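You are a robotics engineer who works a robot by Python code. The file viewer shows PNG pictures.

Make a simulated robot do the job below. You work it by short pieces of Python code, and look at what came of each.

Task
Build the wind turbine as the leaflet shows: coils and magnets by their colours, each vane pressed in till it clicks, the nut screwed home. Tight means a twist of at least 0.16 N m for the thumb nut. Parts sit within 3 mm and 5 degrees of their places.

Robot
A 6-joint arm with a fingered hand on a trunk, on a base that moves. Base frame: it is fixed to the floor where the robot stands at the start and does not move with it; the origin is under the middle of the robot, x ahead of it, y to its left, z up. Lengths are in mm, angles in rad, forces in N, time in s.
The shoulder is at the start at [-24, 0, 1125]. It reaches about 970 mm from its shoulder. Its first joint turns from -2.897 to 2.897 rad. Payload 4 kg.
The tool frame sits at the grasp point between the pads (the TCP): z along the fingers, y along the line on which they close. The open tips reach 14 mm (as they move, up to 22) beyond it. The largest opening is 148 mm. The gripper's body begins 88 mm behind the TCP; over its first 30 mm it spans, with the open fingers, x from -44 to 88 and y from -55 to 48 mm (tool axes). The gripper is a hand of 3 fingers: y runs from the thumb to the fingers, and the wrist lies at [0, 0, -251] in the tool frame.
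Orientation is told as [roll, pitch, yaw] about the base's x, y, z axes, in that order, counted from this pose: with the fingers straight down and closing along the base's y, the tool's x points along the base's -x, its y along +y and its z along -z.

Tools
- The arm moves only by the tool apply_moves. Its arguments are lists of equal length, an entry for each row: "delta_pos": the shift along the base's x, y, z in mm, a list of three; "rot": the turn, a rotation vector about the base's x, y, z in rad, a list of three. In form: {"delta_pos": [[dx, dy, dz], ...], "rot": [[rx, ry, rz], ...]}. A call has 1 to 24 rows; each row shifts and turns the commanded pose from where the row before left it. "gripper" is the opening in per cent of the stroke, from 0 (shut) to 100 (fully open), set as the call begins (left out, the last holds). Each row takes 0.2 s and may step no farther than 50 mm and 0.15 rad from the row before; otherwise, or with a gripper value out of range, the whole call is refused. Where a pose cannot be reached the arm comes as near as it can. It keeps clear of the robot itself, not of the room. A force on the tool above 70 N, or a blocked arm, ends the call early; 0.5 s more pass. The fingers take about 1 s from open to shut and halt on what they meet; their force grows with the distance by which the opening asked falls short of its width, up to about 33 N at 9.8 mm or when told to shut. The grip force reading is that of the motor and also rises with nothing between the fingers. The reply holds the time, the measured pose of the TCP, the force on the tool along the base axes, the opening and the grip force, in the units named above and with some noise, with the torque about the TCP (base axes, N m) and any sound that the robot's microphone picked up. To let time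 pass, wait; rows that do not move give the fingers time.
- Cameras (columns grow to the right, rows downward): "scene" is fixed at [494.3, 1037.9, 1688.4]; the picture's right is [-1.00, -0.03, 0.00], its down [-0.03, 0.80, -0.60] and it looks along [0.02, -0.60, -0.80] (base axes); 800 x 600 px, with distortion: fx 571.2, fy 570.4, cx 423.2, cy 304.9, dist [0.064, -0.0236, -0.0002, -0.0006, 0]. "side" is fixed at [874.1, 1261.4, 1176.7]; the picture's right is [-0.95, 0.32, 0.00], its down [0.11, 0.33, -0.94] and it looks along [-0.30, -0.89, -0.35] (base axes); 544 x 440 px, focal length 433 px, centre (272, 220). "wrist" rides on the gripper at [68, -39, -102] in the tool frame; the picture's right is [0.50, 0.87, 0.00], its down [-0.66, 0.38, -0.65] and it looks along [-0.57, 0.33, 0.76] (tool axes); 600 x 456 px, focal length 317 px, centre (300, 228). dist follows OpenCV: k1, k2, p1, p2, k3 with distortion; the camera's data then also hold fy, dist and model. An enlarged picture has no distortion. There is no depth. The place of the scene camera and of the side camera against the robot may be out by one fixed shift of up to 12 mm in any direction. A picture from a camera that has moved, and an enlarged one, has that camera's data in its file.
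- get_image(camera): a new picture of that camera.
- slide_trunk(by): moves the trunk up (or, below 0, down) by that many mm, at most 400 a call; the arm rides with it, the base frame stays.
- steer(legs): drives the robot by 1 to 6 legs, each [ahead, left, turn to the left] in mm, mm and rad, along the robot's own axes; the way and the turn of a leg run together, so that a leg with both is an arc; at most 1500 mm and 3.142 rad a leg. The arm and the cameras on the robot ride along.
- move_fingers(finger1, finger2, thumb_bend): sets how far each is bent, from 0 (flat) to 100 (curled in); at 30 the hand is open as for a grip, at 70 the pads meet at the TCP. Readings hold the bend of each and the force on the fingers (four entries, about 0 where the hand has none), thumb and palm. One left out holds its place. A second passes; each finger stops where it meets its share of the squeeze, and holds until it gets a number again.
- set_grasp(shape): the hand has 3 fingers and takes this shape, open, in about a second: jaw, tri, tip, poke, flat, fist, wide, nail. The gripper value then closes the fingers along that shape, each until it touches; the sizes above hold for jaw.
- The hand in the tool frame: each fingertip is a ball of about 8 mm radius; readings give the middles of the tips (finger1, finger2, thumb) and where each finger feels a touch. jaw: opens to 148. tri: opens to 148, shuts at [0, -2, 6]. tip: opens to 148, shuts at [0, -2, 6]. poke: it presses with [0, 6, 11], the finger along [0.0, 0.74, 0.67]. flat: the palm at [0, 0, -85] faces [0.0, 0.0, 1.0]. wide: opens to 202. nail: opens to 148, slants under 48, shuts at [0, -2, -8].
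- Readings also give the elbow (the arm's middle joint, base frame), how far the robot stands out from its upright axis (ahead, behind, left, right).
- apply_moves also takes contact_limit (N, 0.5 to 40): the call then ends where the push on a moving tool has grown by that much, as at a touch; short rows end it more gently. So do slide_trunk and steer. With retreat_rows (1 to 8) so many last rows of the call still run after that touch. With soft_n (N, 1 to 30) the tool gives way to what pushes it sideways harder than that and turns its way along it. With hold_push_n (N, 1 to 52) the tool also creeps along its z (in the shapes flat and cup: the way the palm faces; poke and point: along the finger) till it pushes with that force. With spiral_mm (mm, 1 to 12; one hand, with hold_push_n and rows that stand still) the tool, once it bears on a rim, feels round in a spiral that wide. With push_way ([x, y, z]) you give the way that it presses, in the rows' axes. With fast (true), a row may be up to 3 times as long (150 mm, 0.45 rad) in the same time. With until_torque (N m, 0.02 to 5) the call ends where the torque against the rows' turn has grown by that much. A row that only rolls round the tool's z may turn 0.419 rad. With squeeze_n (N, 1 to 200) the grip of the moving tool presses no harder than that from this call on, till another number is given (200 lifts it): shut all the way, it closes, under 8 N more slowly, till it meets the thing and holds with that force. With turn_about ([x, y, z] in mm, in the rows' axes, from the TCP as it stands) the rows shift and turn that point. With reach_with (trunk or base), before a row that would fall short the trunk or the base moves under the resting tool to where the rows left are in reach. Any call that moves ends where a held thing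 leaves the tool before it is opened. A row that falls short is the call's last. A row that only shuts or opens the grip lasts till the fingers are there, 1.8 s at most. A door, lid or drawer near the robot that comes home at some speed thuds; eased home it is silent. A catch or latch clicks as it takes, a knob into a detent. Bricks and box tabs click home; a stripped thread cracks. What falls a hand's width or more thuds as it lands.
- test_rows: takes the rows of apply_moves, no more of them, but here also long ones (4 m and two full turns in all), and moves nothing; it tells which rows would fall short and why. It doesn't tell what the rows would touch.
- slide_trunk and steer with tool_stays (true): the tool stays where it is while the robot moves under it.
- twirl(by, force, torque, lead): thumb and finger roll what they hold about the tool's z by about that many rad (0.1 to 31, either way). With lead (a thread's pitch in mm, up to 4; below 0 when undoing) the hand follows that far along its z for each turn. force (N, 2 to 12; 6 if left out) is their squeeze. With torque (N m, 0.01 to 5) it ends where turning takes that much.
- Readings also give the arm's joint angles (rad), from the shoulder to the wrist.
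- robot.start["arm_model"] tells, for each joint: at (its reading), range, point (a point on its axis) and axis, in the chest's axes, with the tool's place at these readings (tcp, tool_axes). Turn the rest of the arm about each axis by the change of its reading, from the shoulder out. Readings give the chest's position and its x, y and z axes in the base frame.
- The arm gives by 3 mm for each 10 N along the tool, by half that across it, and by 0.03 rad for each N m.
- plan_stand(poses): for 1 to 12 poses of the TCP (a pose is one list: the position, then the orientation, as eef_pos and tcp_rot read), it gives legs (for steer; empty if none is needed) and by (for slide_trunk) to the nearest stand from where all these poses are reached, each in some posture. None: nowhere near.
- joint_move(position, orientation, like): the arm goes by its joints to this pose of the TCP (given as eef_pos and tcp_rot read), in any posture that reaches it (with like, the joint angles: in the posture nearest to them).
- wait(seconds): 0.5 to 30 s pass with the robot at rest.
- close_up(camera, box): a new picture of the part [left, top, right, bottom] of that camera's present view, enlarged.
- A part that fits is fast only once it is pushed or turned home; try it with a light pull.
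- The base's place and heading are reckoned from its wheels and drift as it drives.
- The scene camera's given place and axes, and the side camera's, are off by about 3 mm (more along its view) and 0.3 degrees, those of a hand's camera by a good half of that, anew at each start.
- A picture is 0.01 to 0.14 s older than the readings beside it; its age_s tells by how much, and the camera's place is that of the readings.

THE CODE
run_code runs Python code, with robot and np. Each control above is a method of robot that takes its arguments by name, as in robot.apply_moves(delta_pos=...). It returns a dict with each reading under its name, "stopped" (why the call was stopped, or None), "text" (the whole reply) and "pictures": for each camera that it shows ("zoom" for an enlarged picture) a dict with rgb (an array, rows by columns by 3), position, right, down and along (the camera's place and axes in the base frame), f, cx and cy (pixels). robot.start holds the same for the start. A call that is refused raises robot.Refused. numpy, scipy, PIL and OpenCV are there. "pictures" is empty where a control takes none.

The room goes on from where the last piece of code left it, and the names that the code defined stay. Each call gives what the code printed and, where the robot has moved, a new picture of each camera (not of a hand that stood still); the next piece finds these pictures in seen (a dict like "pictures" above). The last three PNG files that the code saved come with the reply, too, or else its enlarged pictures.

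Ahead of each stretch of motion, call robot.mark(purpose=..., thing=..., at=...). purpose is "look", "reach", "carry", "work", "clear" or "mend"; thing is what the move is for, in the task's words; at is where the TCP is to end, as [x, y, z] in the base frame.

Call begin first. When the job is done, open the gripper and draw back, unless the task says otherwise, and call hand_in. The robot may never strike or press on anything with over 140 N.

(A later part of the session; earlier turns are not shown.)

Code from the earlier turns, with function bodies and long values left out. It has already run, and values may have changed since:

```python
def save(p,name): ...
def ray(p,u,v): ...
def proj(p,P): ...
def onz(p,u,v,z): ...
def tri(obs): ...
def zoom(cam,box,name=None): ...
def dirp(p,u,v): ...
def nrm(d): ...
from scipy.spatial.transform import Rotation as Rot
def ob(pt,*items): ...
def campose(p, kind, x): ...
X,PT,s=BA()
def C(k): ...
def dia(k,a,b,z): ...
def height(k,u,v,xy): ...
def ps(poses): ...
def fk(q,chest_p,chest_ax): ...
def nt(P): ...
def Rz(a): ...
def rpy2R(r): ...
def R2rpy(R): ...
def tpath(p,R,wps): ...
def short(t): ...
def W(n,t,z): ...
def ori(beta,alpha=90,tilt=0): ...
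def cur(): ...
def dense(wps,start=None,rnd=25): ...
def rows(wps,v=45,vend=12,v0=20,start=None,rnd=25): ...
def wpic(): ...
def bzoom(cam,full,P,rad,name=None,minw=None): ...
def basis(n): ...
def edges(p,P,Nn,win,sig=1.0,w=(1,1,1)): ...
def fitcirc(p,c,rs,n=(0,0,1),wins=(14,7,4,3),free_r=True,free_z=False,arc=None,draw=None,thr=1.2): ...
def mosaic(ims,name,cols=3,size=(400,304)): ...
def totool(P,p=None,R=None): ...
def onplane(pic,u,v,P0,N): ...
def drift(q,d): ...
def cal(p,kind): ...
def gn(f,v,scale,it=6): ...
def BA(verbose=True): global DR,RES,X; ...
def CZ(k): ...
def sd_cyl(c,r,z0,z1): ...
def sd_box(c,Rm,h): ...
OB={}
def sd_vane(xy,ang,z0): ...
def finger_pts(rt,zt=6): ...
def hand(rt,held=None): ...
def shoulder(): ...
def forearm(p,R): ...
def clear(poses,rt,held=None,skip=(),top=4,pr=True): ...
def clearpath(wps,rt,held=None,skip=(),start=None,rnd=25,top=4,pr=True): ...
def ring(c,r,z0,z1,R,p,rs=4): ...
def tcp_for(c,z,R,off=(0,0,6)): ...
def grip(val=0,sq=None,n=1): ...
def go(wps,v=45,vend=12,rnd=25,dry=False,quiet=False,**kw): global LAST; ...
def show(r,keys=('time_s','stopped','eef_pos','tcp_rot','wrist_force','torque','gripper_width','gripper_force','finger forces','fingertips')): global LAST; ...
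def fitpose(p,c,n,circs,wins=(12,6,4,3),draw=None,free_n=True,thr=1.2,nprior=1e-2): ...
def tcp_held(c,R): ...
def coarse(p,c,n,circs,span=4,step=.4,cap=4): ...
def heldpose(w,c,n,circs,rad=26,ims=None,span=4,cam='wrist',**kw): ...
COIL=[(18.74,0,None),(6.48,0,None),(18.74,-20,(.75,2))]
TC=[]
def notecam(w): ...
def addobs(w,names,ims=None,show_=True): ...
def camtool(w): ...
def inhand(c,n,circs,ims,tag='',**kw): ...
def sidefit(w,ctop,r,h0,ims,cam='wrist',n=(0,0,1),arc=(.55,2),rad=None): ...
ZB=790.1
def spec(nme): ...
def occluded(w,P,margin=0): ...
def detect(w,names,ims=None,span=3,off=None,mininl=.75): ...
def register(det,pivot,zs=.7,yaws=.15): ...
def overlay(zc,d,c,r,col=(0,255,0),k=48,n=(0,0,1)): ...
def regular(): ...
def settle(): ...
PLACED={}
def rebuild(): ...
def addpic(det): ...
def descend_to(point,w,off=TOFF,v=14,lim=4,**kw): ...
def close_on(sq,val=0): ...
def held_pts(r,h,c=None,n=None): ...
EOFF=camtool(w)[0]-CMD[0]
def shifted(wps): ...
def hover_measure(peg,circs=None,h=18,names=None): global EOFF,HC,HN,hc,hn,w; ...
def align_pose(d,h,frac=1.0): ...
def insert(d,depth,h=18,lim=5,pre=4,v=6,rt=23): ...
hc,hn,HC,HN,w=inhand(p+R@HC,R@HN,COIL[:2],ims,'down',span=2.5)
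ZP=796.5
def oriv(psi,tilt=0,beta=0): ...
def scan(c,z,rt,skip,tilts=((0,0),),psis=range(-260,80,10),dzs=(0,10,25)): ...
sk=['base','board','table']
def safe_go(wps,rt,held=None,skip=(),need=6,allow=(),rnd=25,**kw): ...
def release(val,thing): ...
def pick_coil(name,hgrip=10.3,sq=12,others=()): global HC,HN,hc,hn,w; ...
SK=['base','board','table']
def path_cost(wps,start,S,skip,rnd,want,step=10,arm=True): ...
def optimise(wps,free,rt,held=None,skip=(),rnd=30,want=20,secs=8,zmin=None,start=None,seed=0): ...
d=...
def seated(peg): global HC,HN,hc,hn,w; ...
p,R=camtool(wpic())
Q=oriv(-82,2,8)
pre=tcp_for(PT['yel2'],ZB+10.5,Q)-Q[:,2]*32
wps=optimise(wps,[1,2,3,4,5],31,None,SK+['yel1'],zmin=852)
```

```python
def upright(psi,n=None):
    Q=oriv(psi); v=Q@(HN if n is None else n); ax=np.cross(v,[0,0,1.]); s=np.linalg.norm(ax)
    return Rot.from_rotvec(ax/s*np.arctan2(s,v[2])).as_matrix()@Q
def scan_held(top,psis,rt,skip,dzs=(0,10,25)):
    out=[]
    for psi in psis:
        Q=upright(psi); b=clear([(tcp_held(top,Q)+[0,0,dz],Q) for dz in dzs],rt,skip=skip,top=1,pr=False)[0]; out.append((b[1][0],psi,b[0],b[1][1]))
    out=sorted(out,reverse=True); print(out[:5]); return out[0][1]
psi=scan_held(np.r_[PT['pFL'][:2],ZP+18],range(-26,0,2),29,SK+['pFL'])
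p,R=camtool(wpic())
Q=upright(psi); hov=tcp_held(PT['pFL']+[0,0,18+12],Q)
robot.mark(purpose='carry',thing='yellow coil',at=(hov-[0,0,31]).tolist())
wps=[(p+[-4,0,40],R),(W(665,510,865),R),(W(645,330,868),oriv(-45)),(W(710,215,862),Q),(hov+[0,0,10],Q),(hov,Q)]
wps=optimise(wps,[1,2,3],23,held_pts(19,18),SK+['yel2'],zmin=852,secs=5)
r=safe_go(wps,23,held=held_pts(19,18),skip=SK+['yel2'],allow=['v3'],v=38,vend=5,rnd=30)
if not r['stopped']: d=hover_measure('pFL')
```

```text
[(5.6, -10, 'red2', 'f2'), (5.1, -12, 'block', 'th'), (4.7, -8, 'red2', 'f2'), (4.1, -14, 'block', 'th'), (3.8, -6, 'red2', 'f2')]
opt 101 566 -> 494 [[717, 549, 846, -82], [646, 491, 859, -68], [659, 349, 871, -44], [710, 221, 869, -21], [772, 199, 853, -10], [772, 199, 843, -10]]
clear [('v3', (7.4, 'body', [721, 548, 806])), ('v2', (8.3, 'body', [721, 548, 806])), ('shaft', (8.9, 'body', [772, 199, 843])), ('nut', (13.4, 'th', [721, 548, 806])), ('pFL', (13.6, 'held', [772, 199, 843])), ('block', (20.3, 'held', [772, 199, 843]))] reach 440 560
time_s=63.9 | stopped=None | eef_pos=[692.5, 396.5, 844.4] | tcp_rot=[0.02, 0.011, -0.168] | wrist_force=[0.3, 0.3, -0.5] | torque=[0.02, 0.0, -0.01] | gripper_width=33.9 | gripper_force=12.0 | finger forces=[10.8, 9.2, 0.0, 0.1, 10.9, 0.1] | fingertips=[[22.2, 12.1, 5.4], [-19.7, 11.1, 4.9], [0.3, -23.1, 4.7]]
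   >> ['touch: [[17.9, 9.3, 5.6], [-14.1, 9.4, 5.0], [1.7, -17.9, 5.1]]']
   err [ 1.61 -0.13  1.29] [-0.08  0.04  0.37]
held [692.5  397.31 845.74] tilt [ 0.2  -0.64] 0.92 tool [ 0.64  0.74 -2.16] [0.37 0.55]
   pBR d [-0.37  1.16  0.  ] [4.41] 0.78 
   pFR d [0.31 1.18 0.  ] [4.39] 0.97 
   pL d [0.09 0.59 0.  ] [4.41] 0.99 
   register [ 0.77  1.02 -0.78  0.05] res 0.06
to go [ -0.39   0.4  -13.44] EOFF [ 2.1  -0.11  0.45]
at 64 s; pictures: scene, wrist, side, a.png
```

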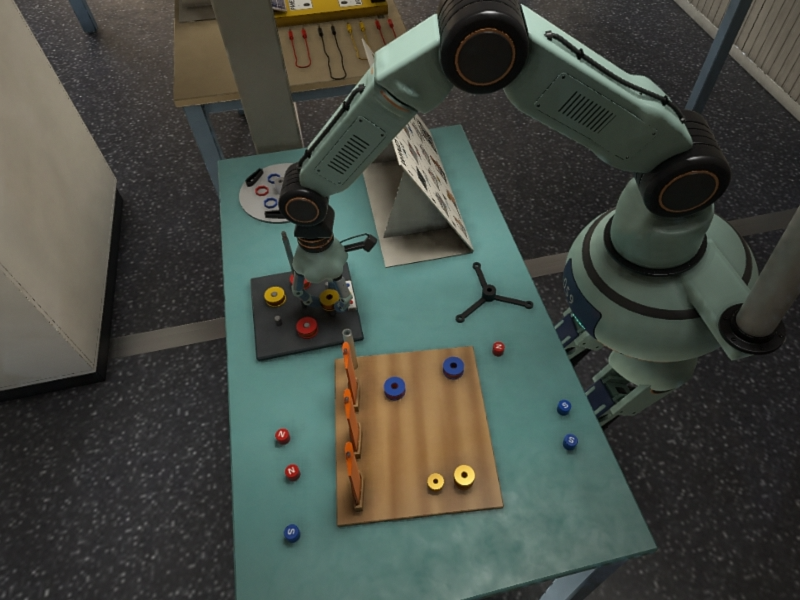

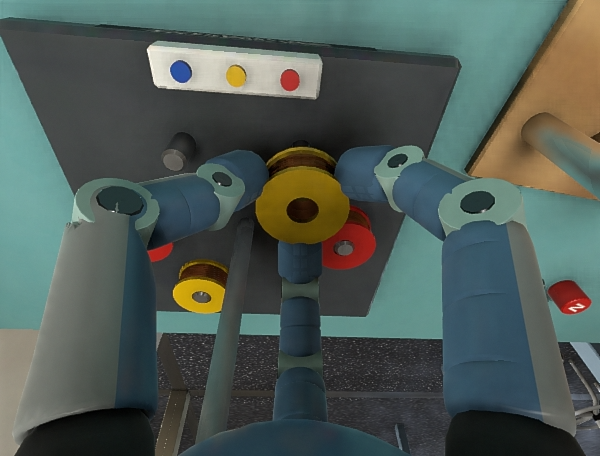

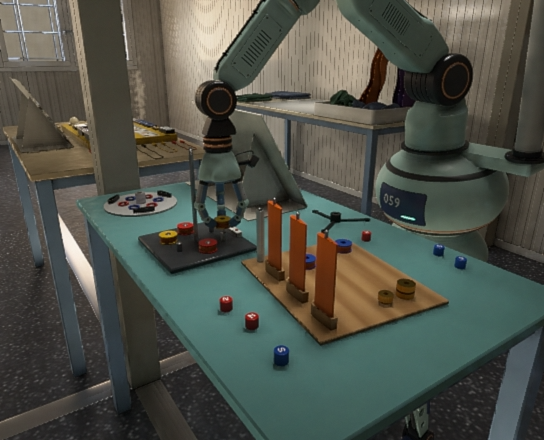

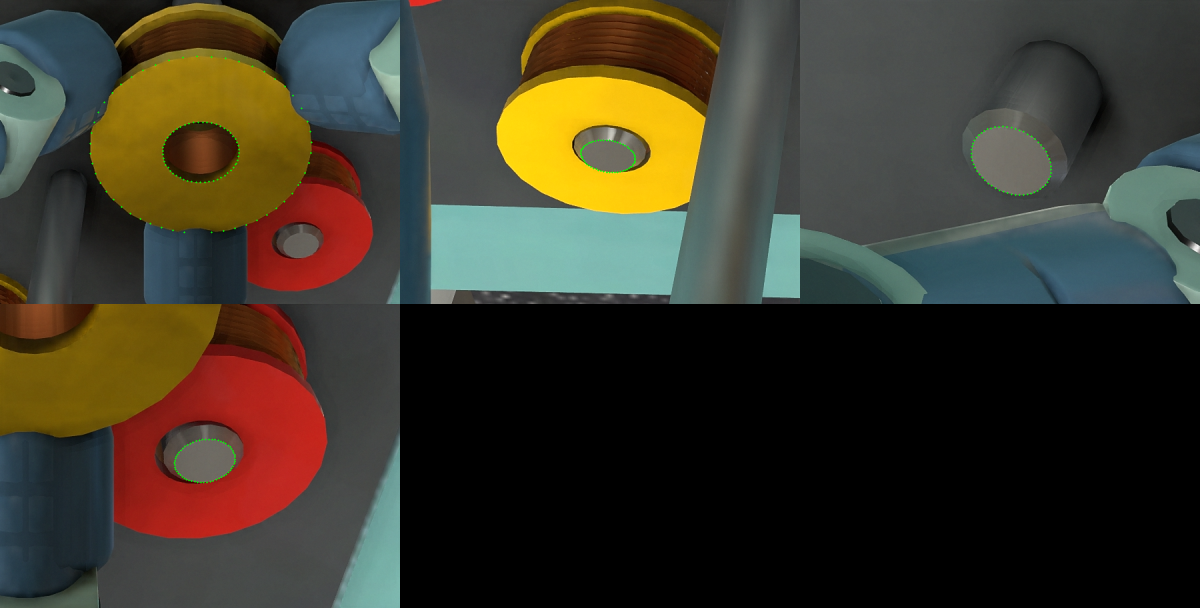

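```python
CUR=['pFL','yel2']
r=insert(d,20.3); ok=seated('pFL')
PLACED['yel2']='pFL'; rebuild()
sk=SK
for tilt in (0,2,3): print('FR',tilt,scan(PT['pFR'],ZP+10.5,28,sk+['pFR'],tilts=((tilt,45.4),),psis=list(range(-142,-124,2))+list(range(-32,-8,2)))[:4])
print('BL',scan(PT['pBL'],ZP+10.5,29,sk+['pBL'],psis=list(range(-144,-128,2)))[:3])
```

```text
clear [('red2', (5.5, 'f2', [773, 200, 811])), ('shaft', (7.9, 'housing', [773, 200, 811])), ('block', (8.8, 'th', [773, 200, 811]))] reach 563 563
time_s=66.0 | stopped=stopped in row 6: the force on the tool changed by as much as was asked; the commanded pose now lies on the row's line, as far along as the tool got | eef_pos=[690.8, 397.0, 812.2] | tcp_rot=[0.004, 0.009, -0.168] | wrist_force=[-0.5, 0.0, 1.8] | torque=[0.02, -0.03, -0.01] | gripper_width=34.1 | gripper_force=12.0 | finger forces=[11.1, 8.8, 0.1, 0.0, 11.5, 0.0] | fingertips=[[22.2, 12.1, 5.4], [-19.7, 11.1, 4.9], [0.3, -23.1, 4.7]]
   >> ['touch: [[17.4, 8.0, 4.9], [-15.0, 7.4, 4.6], [0.8, -18.3, 4.6]]', "stopped in row 6: the force on the tool changed by as much as was asked; the commanded pose now lies on the row's line, as far along as the tool got"]
   err [0. 0. 0.] [0. 0. 0.]
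down [691.49 396.19 813.46] tilt [0.21 0.02] 0.94 tool [ 0.69  0.38 -2.37] [0.38 0.14]
coil top - peg top [ 0.21 -0.7  -1.62]
FR 0 [(4.8, -134, 0, 'block', 'th'), (4.6, -136, 0, 'shaft', 'cam'), (3.9, -132, 0, 'block', 'th'), (3.0, -24, 0, 'shaft', 'body')]
FR 2 [(5.4, -136, 2, 'block', 'th'), (4.8, -20, 2, 'red1', 'f2'), (4.5, -134, 2, 'block', 'th'), (4.3, -138, 2, 'shaft', 'cam')]
FR 3 [(5.3, -136, 3, 'block', 'th'), (5.1, -18, 3, 'shaft', 'body'), (5.1, -138, 3, 'shaft', 'cam'), (4.9, -20, 3, 'red1', 'f2')]
BL [(8.7, -138, 0, 'red2', 'th'), (7.6, -136, 0, 'red2', 'th'), (7.4, -140, 0, 'shaft', 'f2')]
at 66 s; pictures: scene, wrist, side, b.png
```

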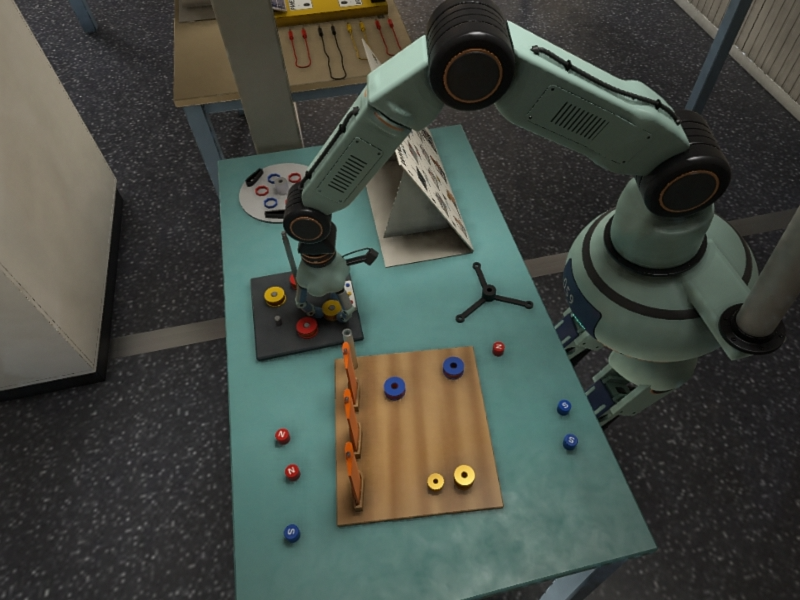

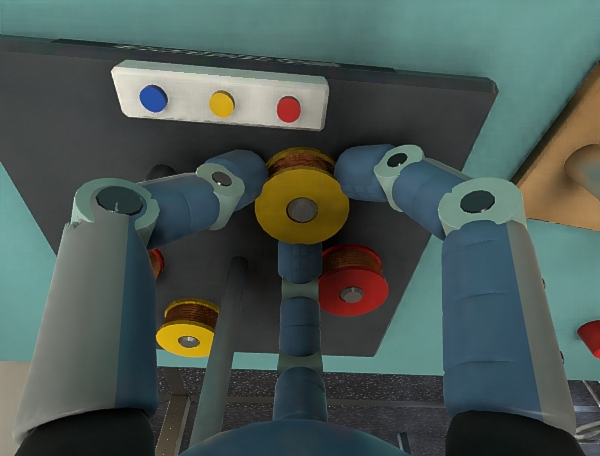

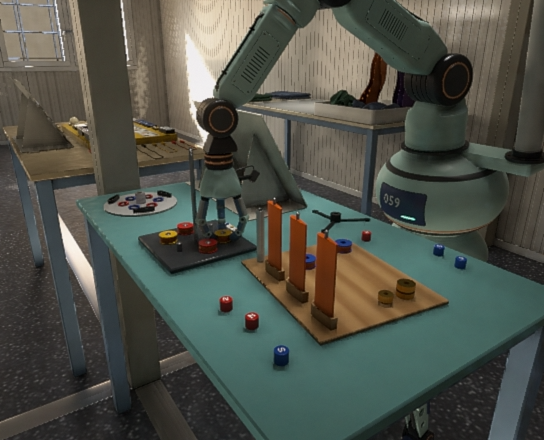

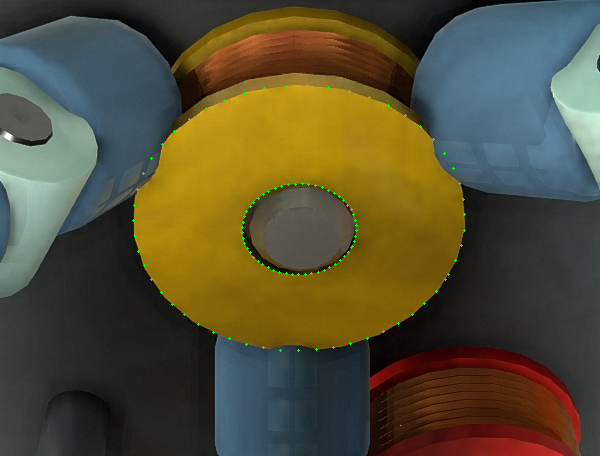

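```python
release(30,'yellow coil')
p,R=camtool(wpic())
Q=oriv(-20,2.5,45.4); pre=tcp_for(PT['blu1'],ZB+10.8,Q)-Q[:,2]*32
robot.mark(purpose='reach',thing='blue coil',at=(pre-[0,0,32]).tolist())
wps=[(p+[0,0,42],R),(W(720,222,862),R),(W(640,300,866),Q),(pre+[0,0,18],Q),(pre,Q)]
r=safe_go(wps,30,skip=SK,allow=['yel2','red2','block'],vend=6,rnd=30,gripper=33)
pick_coil('blu1',hgrip=10.8,others=['blu2','nut','brg'])
psi=scan_held(np.r_[PT['pFR'][:2],ZP+18],range(-28,-10,2),28,SK+['pFR'])
```

```text
time_s=67.2 | stopped=None | wrist_force=[0.3, -0.1, 0.4] | gripper_width=45.5 | finger forces=[0.0, 0.0, 0.0, 0.0, 0.0, 0.1]
   >> ['mean force: [0.31, 0.05, 0.73]']
clear [('yel2', (2.1, 'f2', [771, 199, 822])), ('red2', (2.8, 'f2', [771, 199, 810])), ('block', (5.1, 'th', [771, 199, 810])), ('shaft', (8.0, 'housing', [771, 199, 810])), ('pFR', (13.3, 'th', [771, 199, 810])), ('pL', (14.5, 'f2', [771, 199, 810]))] reach 353 564
time_s=69.8 | stopped=None | eef_pos=[455.6, 513.7, 837.7] | tcp_rot=[0.043, -0.021, -0.353] | wrist_force=[0.3, 0.9, 0.2] | torque=[-0.02, 0.01, 0.0] | gripper_width=50.3 | gripper_force=0.0 | finger forces=[0.1, 0.1, 0.0, 0.1, 0.0, 0.1] | fingertips=[[28.3, 15.5, 4.9], [-28.5, 15.6, 5.2], [0.1, -31.7, 5.9]]
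   err [ 0.09  0.07 -3.15] [ 0.12 -0.22 -0.2 ]
   blu1 d [-0.61 -0.1   0.  ] [18.86  6.53] 0.95 
   blu2 d [-0.4  -0.24  0.  ] [18.88  6.52] 0.9 
coil [455.93 513.64 808.35] [-1.15 -0.22  0.86] 0.96
time_s=70.9 | stopped=None | eef_pos=[457.2, 515.5, 808.8] | tcp_rot=[0.043, -0.021, -0.353] | wrist_force=[0.6, 0.6, -0.3] | torque=[-0.02, -0.03, 0.02] | gripper_width=50.3 | gripper_force=0.1 | finger forces=[0.1, 0.1, 0.1, 0.1, 0.1, 0.0] | fingertips=[[28.3, 15.5, 4.9], [-28.4, 16.7, 5.2], [0.1, -31.7, 5.9]]
   err [ 1.81 -0.46 -1.57] [ 0.12 -0.22 -0.2 ]
time_s=72.5 | stopped=None | eef_pos=[457.2, 515.6, 808.6] | tcp_rot=[0.043, -0.021, -0.353] | wrist_force=[0.2, 0.2, -0.5] | torque=[-0.01, -0.01, -0.05] | gripper_width=34.4 | gripper_force=8.2 | finger forces=[6.7, 6.3, 0.1, 0.0, 6.1, 0.0] | fingertips=[[22.2, 12.5, 4.6], [-20.5, 12.0, 5.0], [-0.6, -21.6, 5.5]]
   >> ['mean force: [-0.13, -0.37, 0.03]', 'touch: [[17.1, 11.2, 4.2], [-16.3, 9.9, 5.7], [1.1, -16.6, 5.7]]']
gripped [457.01 516.38 808.78] tilt [0.02 0.18] 0.92 tool [ 0.18  1.65 -0.17] [-1.13  2.61]
[(5.4, -18, 'red1', 'f2'), (5.3, -16, 'shaft', 'body'), (4.7, -20, 'red1', 'f2'), (4.4, -14, 'shaft', 'body'), (4.0, -22, 'red1', 'f2')]
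at 73 s; pictures: scene, wrist, side, a.png
```

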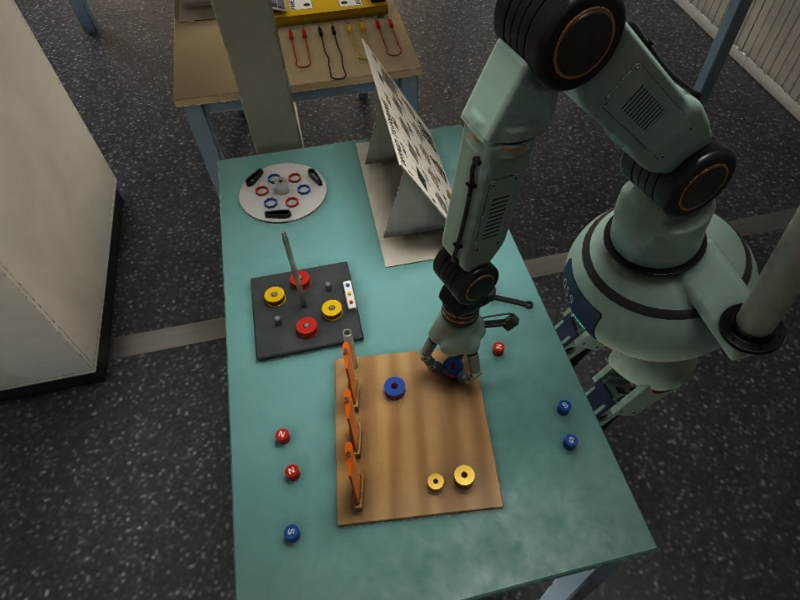

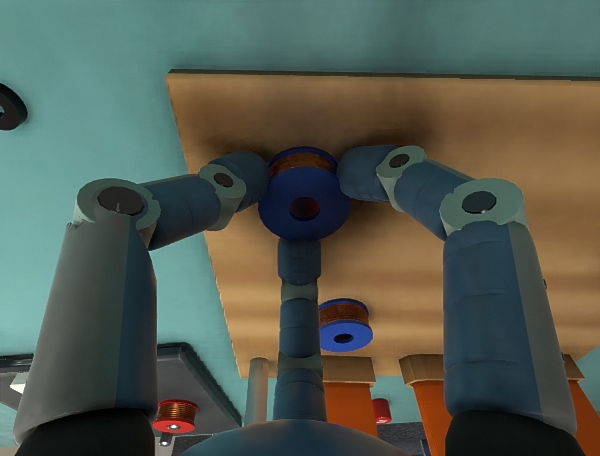

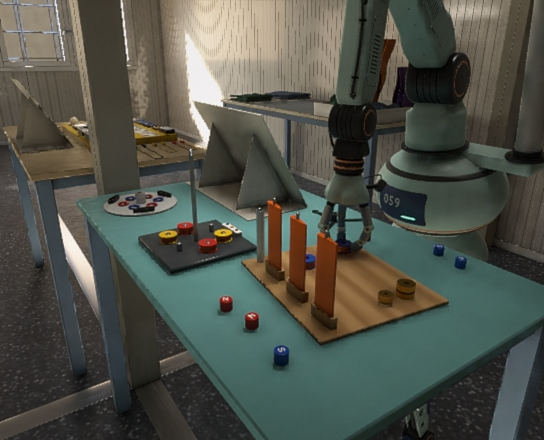

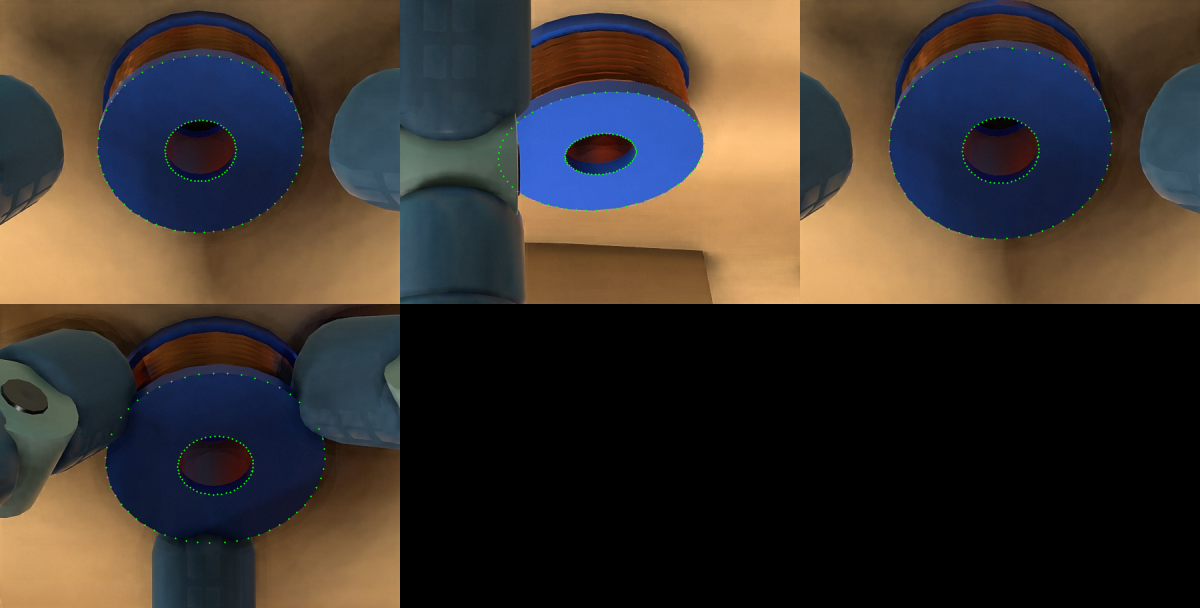

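```python
p,R=camtool(wpic())
Q=upright(-17); hov=tcp_held(PT['pFR']+[0,0,18+12],Q)
robot.mark(purpose='carry',thing='blue coil',at=(hov-[0,0,31]).tolist())
wps=[(p+[0,0,42],R),(W(650,280,862),R),(W(735,170,860),Q),(hov+[0,0,10],Q),(hov,Q)]
wps=optimise(wps,[1,2],23,held_pts(19,18),SK+['blu1'],zmin=852,secs=4)
r=safe_go(wps,23,held=held_pts(19,18),skip=SK+['blu1'],need=5,v=36,vend=4,rnd=30)
if not r['stopped']: d=hover_measure('pFR')
```

```text
opt 102 825 -> 353 [[577, 376, 851, -20], [634, 287, 854, -10], [702, 166, 857, -27], [771, 139, 855, -17], [771, 139, 845, -17]]
clear [('shaft', (5.8, 'body', [771, 139, 845])), ('pFR', (13.6, 'held', [771, 139, 845])), ('block', (20.5, 'held', [771, 139, 845])), ('red1', (24.4, 'f2', [771, 139, 845])), ('yel2', (25.1, 'f1', [771, 139, 845])), ('pR', (33.0, 'f2', [771, 139, 845]))] reach 354 564
time_s=75.4 | stopped=None | eef_pos=[705.2, 339.4, 844.3] | tcp_rot=[0.045, -0.017, -0.296] | wrist_force=[0.0, -0.2, -0.9] | torque=[0.01, 0.0, 0.02] | gripper_width=33.5 | gripper_force=12.0 | finger forces=[11.1, 11.0, 0.0, 0.0, 9.3, 0.1] | fingertips=[[22.2, 12.5, 4.6], [-19.9, 12.7, 4.4], [-0.2, -20.8, 5.6]]
   >> ['touch: [[16.4, 10.9, 4.6], [-15.7, 9.3, 5.5], [0.2, -15.9, 4.7]]']
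   err [-0.73  0.41 -2.36] [0.02 0.15 0.07]
held [705.93 340.02 844.55] tilt [-0.45 -0.82] 0.9 tool [ 0.26  2.17 -0.4 ] [-0.79  1.69]
   pR d [ 0.33 -0.26  0.  ] [4.45] 0.91 
   pBL d [0.49 0.24 0.  ] [4.45] 0.94 
   register [-0.24 -0.27  0.54  0.  ] res 0.03
to go [  1.14  -1.12 -10.94] EOFF [-0.36 -1.1  -2.6 ]
at 75 s; pictures: scene, wrist, side, a.png
```

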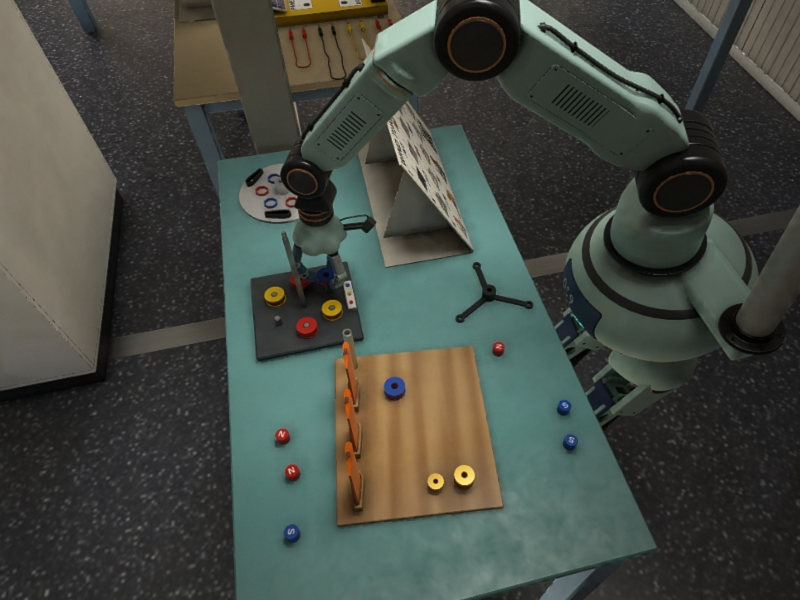

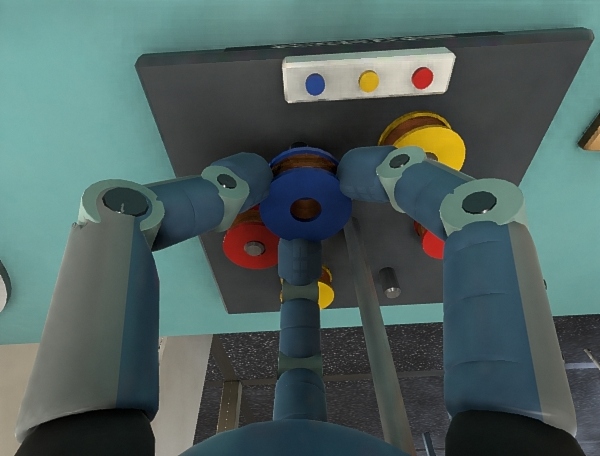

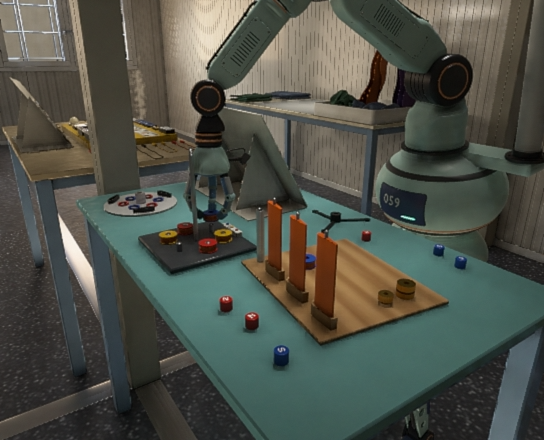

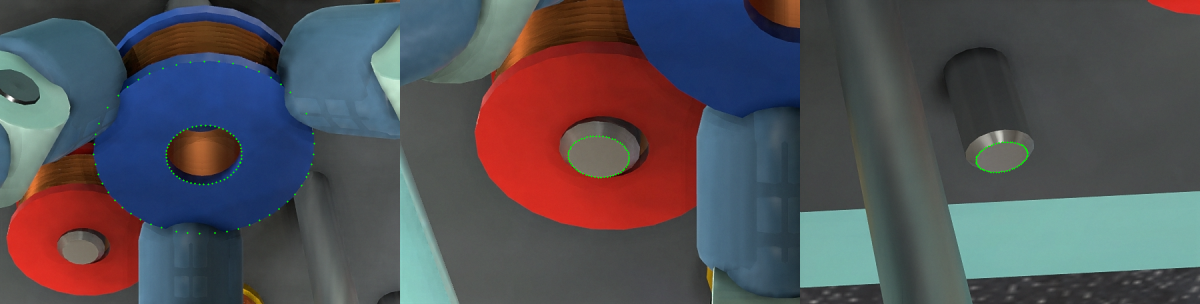

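```python
def insert(d,depth,h=18,lim=5,pre=4,v=6,rt=23,frac=1.):
    q,Q=align_pose(d,h,frac)
    clear([(q+EOFF-[0,0,depth-1],Q)],rt,skip=['base','table']+[k for k in OB if k in CUR],top=3)
    r=go([(q+[0,0,pre],Q),(q-[0,0,depth],Q)],v=v,vend=3,rnd=0,contact_limit=lim); return r
CUR=['pFR','blu1']
r=insert(d,20.3,frac=0); ok=seated('pFR')
```

```text
clear [('block', (6.7, 'f1', [771, 138, 814])), ('shaft', (6.9, 'body', [771, 138, 814])), ('red1', (7.5, 'f2', [771, 138, 814]))] reach 566 566
time_s=77.1 | stopped=None | eef_pos=[706.6, 337.1, 814.6] | tcp_rot=[0.045, -0.019, -0.296] | wrist_force=[-3.8, -3.2, 1.0] | torque=[-0.06, 0.04, -0.01] | gripper_width=33.5 | gripper_force=11.9 | finger forces=[11.3, 9.8, 0.0, 0.0, 10.3, 0.0] | fingertips=[[22.2, 12.5, 4.6], [-19.9, 12.7, 4.4], [-0.2, -20.8, 5.6]]
   >> ['touch: [[16.9, 12.1, 5.0], [-14.9, 9.7, 5.2], [0.8, -15.6, 5.3]]']
   err [-0.47 -0.77 -0.82] [-0.02  0.04  0.07]
down [706.75 338.97 815.1 ] tilt [ 0.08 -0.02] 0.93 tool [ 0.43  2.04 -0.52] [-1.15  2.54]
coil top - peg top [-0.71 -0.45  0.02]
at 77 s; pictures: scene, wrist, side, b.png
```

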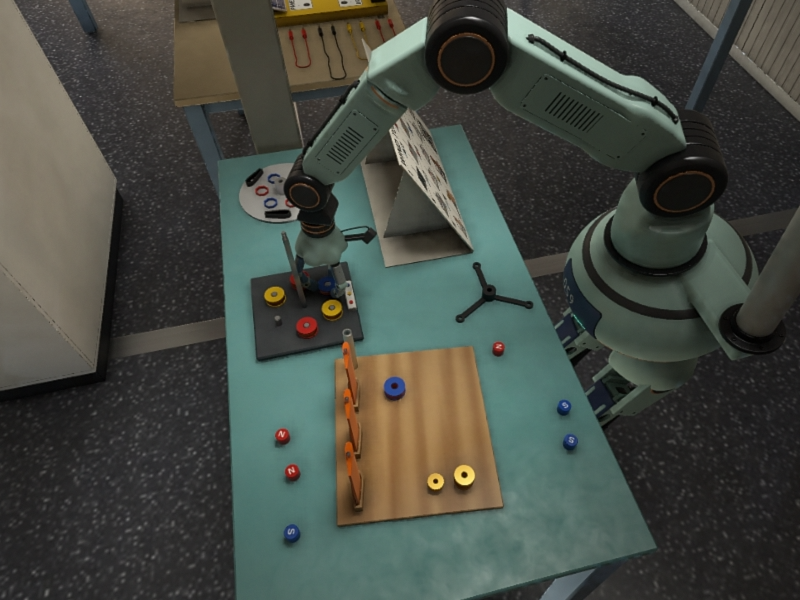

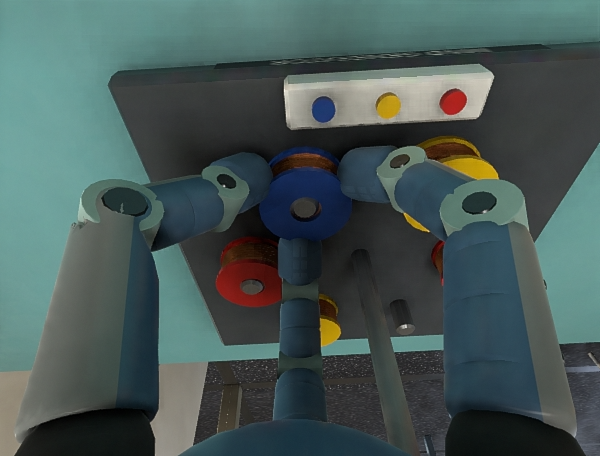

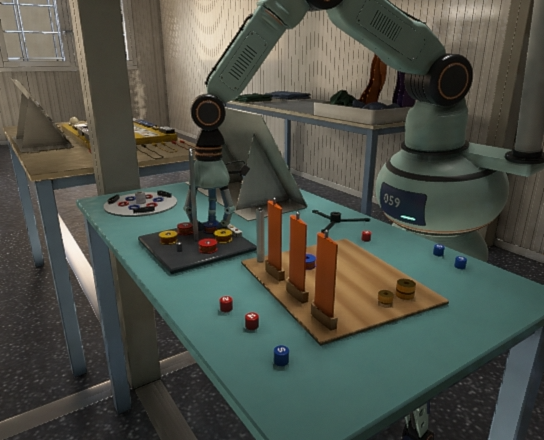

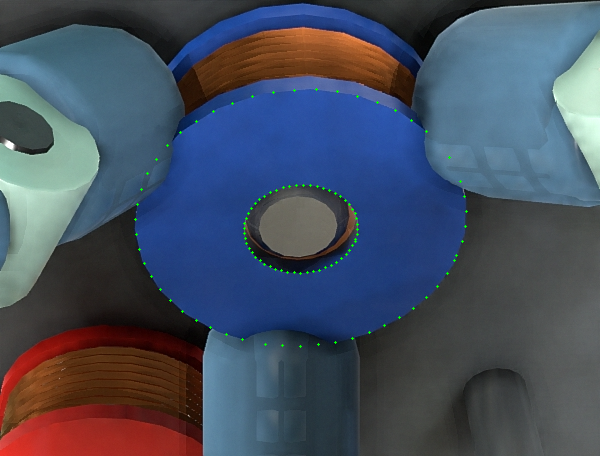

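```python
PLACED['blu1']='pFR'; rebuild()
release(30,'blue coil')
ims=[]; w=wpic(); c_,n_,inl=heldpose(w,PT['pFR']-[0,0,1],[0,0,1],COIL[:2],ims=ims); print(c_-PT['pFR'],n_*57.3,inl); mosaic(ims,'b.png',1,(600,456))
p,R=camtool(w)
Q=oriv(-84); pre=tcp_for(PT['blu2'],ZB+10.3,Q)-Q[:,2]*32
robot.mark(purpose='reach',thing='blue coil',at=(pre-[0,0,32]).tolist())
wps=[(p-R[:,2]*42,R),(W(705,166,860),oriv(-25)),(W(655,280,862),oriv(-60)),(W(668,385,858),Q),(pre+[0,0,8],Q),(pre,Q)]
wps=optimise(wps,[1,2,3],32,None,SK+['blu1'],zmin=850,secs=4)
r=safe_go(wps,30,skip=SK,allow=['yel2','red1','block','blu1','shaft'],vend=6,rnd=30,gripper=33)
pick_coil('blu2',hgrip=10.0,others=['nut','brg'])
psi=scan_held(np.r_[PT['pBL'][:2],ZP+18],range(-146,-128,2),29,SK+['pBL'])
```

```text
time_s=78.8 | stopped=None | wrist_force=[-0.7, 0.1, 0.0] | gripper_width=44.3 | finger forces=[0.1, 0.1, 0.1, 0.1, 0.0, 0.0]
   >> ['mean force: [-0.73, -0.36, 0.0]']
[-0.8  -0.53 -1.74] [ 0.06  0.17 57.3 ] 0.88
opt 90 813 -> 495 [[769, 137, 856, -17], [729, 109, 858, -24], [696, 274, 861, -58], [666, 384, 856, -78], [688, 391, 846, -84], [688, 391, 838, -84]]
clear [('blu1', (1.3, 'f2', [770, 138, 820])), ('red1', (4.2, 'f2', [771, 138, 814])), ('block', (4.3, 'f1', [771, 138, 814])), ('shaft', (6.7, 'body', [771, 138, 814])), ('yel2', (7.4, 'f1', [771, 138, 814])), ('pFR', (14.2, 'f2', [770, 138, 820]))] reach 454 566
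time_s=81.8 | stopped=None | eef_pos=[559.5, 560.3, 837.5] | tcp_rot=[-0.002, -0.003, -1.469] | wrist_force=[-0.7, 0.0, -0.3] | torque=[0.0, -0.01, 0.03] | gripper_width=50.3 | gripper_force=0.1 | finger forces=[0.1, 0.1, 0.0, 0.0, 0.0, 0.0] | fingertips=[[27.9, 15.7, 6.0], [-27.9, 15.6, 6.0], [0.2, -33.2, 6.0]]
   err [-1.34  0.35 -1.87] [-0.18  0.1  -0.17]
   blu2 d [-0.49  0.38  0.  ] [18.75  6.49] 0.98 
coil [559.93 559.49 807.54] [-0.5   0.41  0.04] 0.96
time_s=82.9 | stopped=None | eef_pos=[562.0, 560.3, 807.3] | tcp_rot=[-0.002, -0.003, -1.467] | wrist_force=[0.1, 0.3, -0.2] | torque=[-0.04, 0.02, 0.01] | gripper_width=50.3 | gripper_force=0.0 | finger forces=[0.1, 0.0, 0.0, 0.0, 0.0, 0.0] | fingertips=[[27.9, 15.7, 6.0], [-27.9, 15.6, 6.0], [0.2, -33.2, 6.0]]
   err [ 1.09 -0.32 -0.23] [-0.18  0.1  -0.05]
time_s=84.1 | stopped=None | eef_pos=[562.0, 560.2, 807.1] | tcp_rot=[-0.002, -0.003, -1.467] | wrist_force=[0.6, -0.8, -0.6] | torque=[0.0, 0.0, 0.01] | gripper_width=35.1 | gripper_force=11.8 | finger forces=[8.7, 8.5, 0.0, 0.0, 9.0, 0.1] | fingertips=[[20.0, 12.5, 5.1], [-20.0, 11.9, 4.6], [-0.2, -24.7, 4.6]]
   >> ['mean force: [-0.1, 0.19, 0.03]', 'touch: [[15.8, 9.5, 5.2], [-16.3, 7.4, 4.7], [0.3, -19.4, 4.6]]']
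gripped [561.19 559.17 808.26] tilt [-0.65 -0.07] 0.96 tool [-0.15 -0.45 -1.64] [-0.01 -0.67]
[(8.4, -140, 'shaft', 'f2'), (8.1, -138, 'yel1', 'f2'), (7.1, -136, 'yel1', 'f2'), (6.5, -142, 'shaft', 'f2'), (6.1, -134, 'yel1', 'f2')]
at 84 s; pictures: scene, wrist, side, b.png, a.png
```

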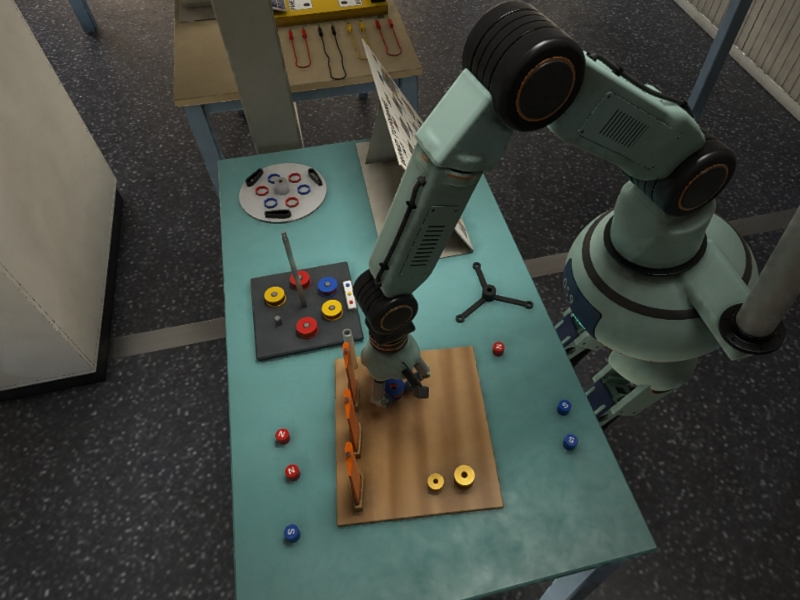

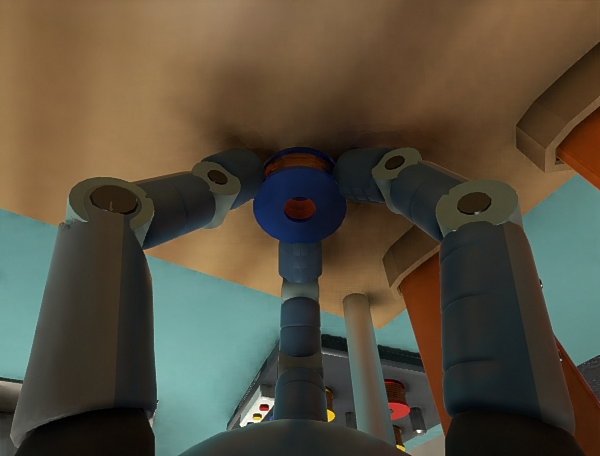

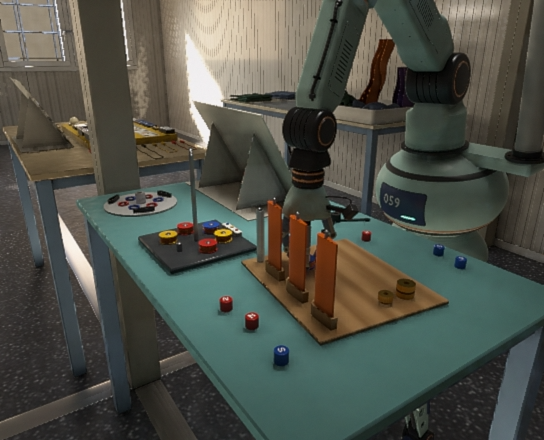

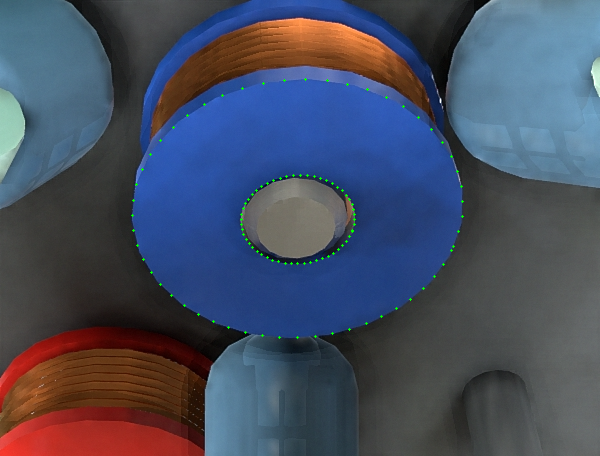

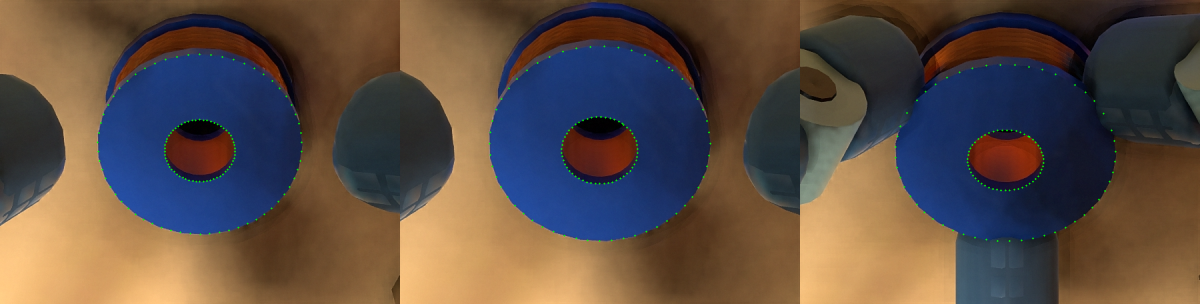

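```python
p,R=camtool(wpic())
Q=upright(-139); hov=tcp_held(PT['pBL']+[0,0,18+12],Q)
robot.mark(purpose='carry',thing='blue coil',at=(hov-[0,0,31]).tolist())
wps=[(p+[-4,0,42],R),(W(670,320,885),oriv(-100)),(W(750,250,905),oriv(-125)),(W(860,255,880),Q),(W(880,215,862),Q),(hov+[0,0,8],Q),(hov,Q)]
wps=optimise(wps,[1,2,3,4],23,held_pts(19,18),SK+['blu2'],zmin=852,secs=10)
r=safe_go(wps,23,held=held_pts(19,18),skip=SK+['blu2'],need=7,v=36,vend=4,rnd=30)
if not r['stopped']: d=hover_measure('pBL')
```

```text
opt 173 3822 -> 463 [[686, 392, 849, -84], [670, 297, 907, -96], [702, 246, 912, -103], [886, 268, 862, -137], [886, 221, 855, -133], [875, 200, 851, -139], [875, 200, 843, -139]]
clear [('shaft', (9.3, 'f2', [877, 203, 847])), ('pBL', (13.6, 'held', [875, 200, 843])), ('v1', (15.6, 'body', [690, 391, 807])), ('tube', (19.2, 'th', [796, 257, 886])), ('v2', (23.2, 'f1', [690, 391, 807])), ('yel1', (24.2, 'f2', [875, 200, 843]))] reach 451 668
time_s=87.7 | stopped=None | eef_pos=[790.2, 425.2, 842.7] | tcp_rot=[-0.012, -0.002, -2.427] | wrist_force=[-0.4, 0.1, -1.2] | torque=[-0.01, 0.02, -0.01] | gripper_width=35.4 | gripper_force=12.1 | finger forces=[9.4, 9.8, 0.1, 0.0, 9.8, 0.0] | fingertips=[[20.0, 12.5, 5.1], [-20.3, 10.3, 5.6], [-0.2, -24.7, 4.6]]
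   >> ['touch: [[16.6, 9.1, 4.5], [-16.4, 8.0, 5.5], [0.1, -19.1, 4.6]]']
   err [-0.31 -0.73 -1.64] [-0.05  0.1  -0.06]
held [790.59 424.78 844.49] tilt [0.01 0.14] 0.94 tool [ 0.03 -0.43 -1.75] [-0.03 -0.75]
   pBR d [ 0.09 -0.76  0.  ] [4.45] 0.93 
   pFR d [-0.35 -0.87  0.  ] [4.45] 0.97 
   pFL d [-0.47 -0.61  0.  ] [4.45] 0.93 
   register [ 0.11 -0.18  0.57  0.  ] res 0.03
to go [  0.34  -0.   -10.85] EOFF [ 0.33 -1.48 -1.61]
at 88 s; pictures: scene, wrist, side, a.png
```

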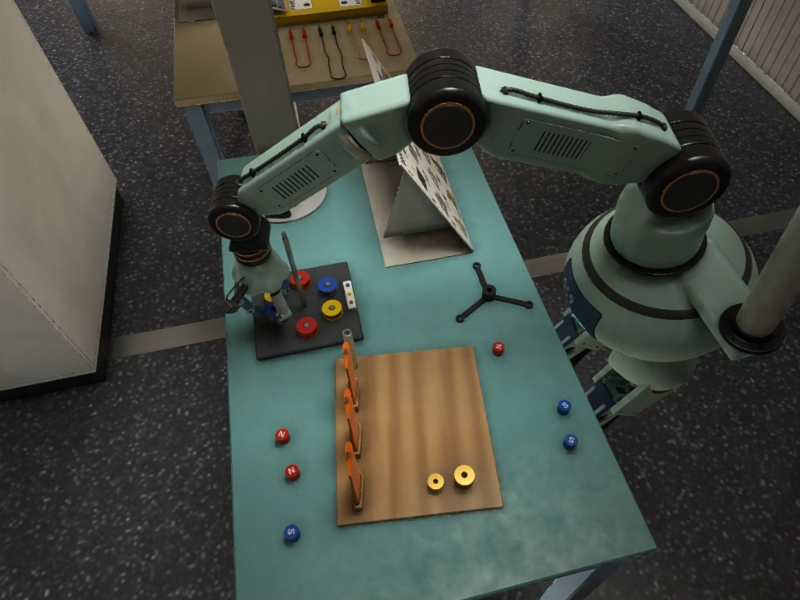

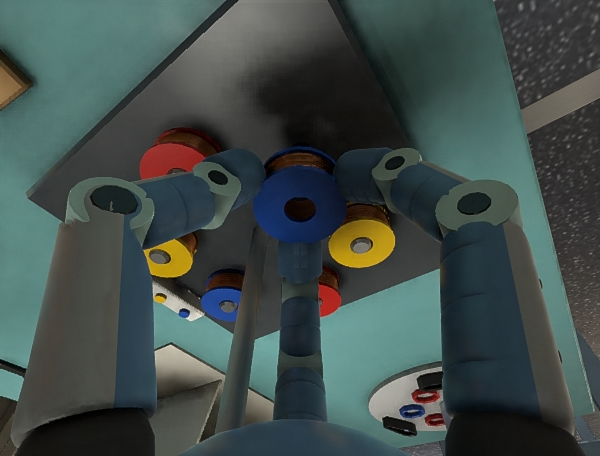

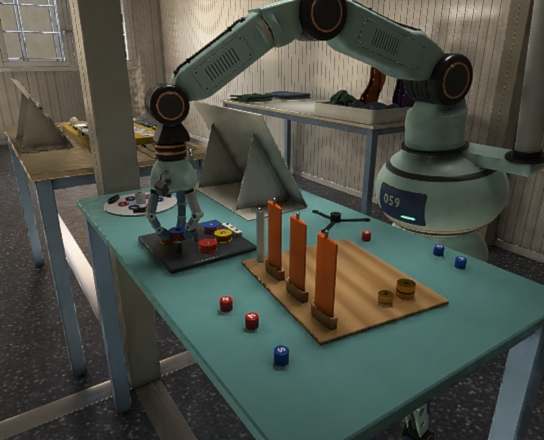

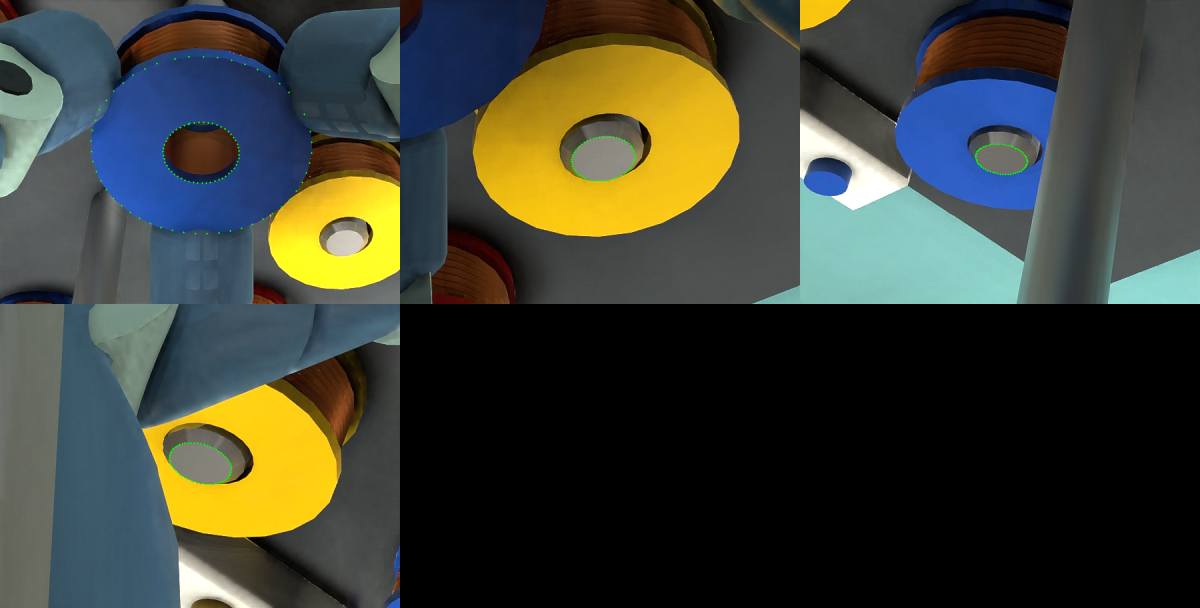

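```python
CUR=['pBL','blu2']
r=insert(d,21,frac=0); ok=seated('pBL')
PLACED['blu2']='pBL'
BA(); regular(); rebuild()
for k in ['axis','shaft','brg','hub','tube']: print(k,PT[k],nt(PT[k]))
print(np.mean([a for a,b in TC],0),np.std([a for a,b in TC],0),len(TC))
```

```text
clear [('shaft', (9.4, 'f2', [875, 200, 812])), ('yel1', (9.6, 'f2', [875, 200, 812])), ('red2', (10.7, 'th', [875, 200, 812]))] reach 665 665
time_s=89.3 | stopped=None | eef_pos=[792.2, 425.5, 811.6] | tcp_rot=[-0.012, -0.002, -2.427] | wrist_force=[-3.7, -0.8, 1.6] | torque=[0.0, -0.01, 0.02] | gripper_width=35.4 | gripper_force=12.1 | finger forces=[9.4, 10.6, 0.0, 0.0, 11.4, 0.0] | fingertips=[[19.4, 10.7, 5.4], [-20.3, 10.3, 5.6], [-0.2, -24.7, 4.6]]
   >> ['touch: [[16.2, 8.6, 4.3], [-16.1, 8.0, 5.6], [-0.4, -20.1, 5.4]]']
   err [ 1.35 -0.42 -0.89] [-0.05  0.1  -0.06]
down [791.36 426.09 814.11] tilt [-0.04  0.11] 0.87 tool [-0.22 -0.88 -2.07] [-0.11 -0.65]
coil top - peg top [ 0.54  1.18 -0.96]
cost 60.6 wrist [-0.06 -0.97  0.04] [ 0.16 -0.01  0.02] drift [[-2.54 -0.78  0.21]] per-pic [0.5  0.42 1.15 0.02 0.02 0.02]
axis [749.07 382.38 814.11] [823.57 170.45 814.11]
shaft [ 749.69  381.49 1001.33] [ 823.94  169.43 1001.33]
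brg [438.79 716.13 812.39] [612.71 574.43 812.39]
hub [853.84  46.86 817.61] [ 835.79 -180.83  817.61]
tube [639.41 510.89 898.98] [751.84 323.4  898.98]
[  67.14  -38.94 -102.89] [1.08 1.14 0.53] 29
at 89 s; pictures: scene, wrist, side, b.png
```

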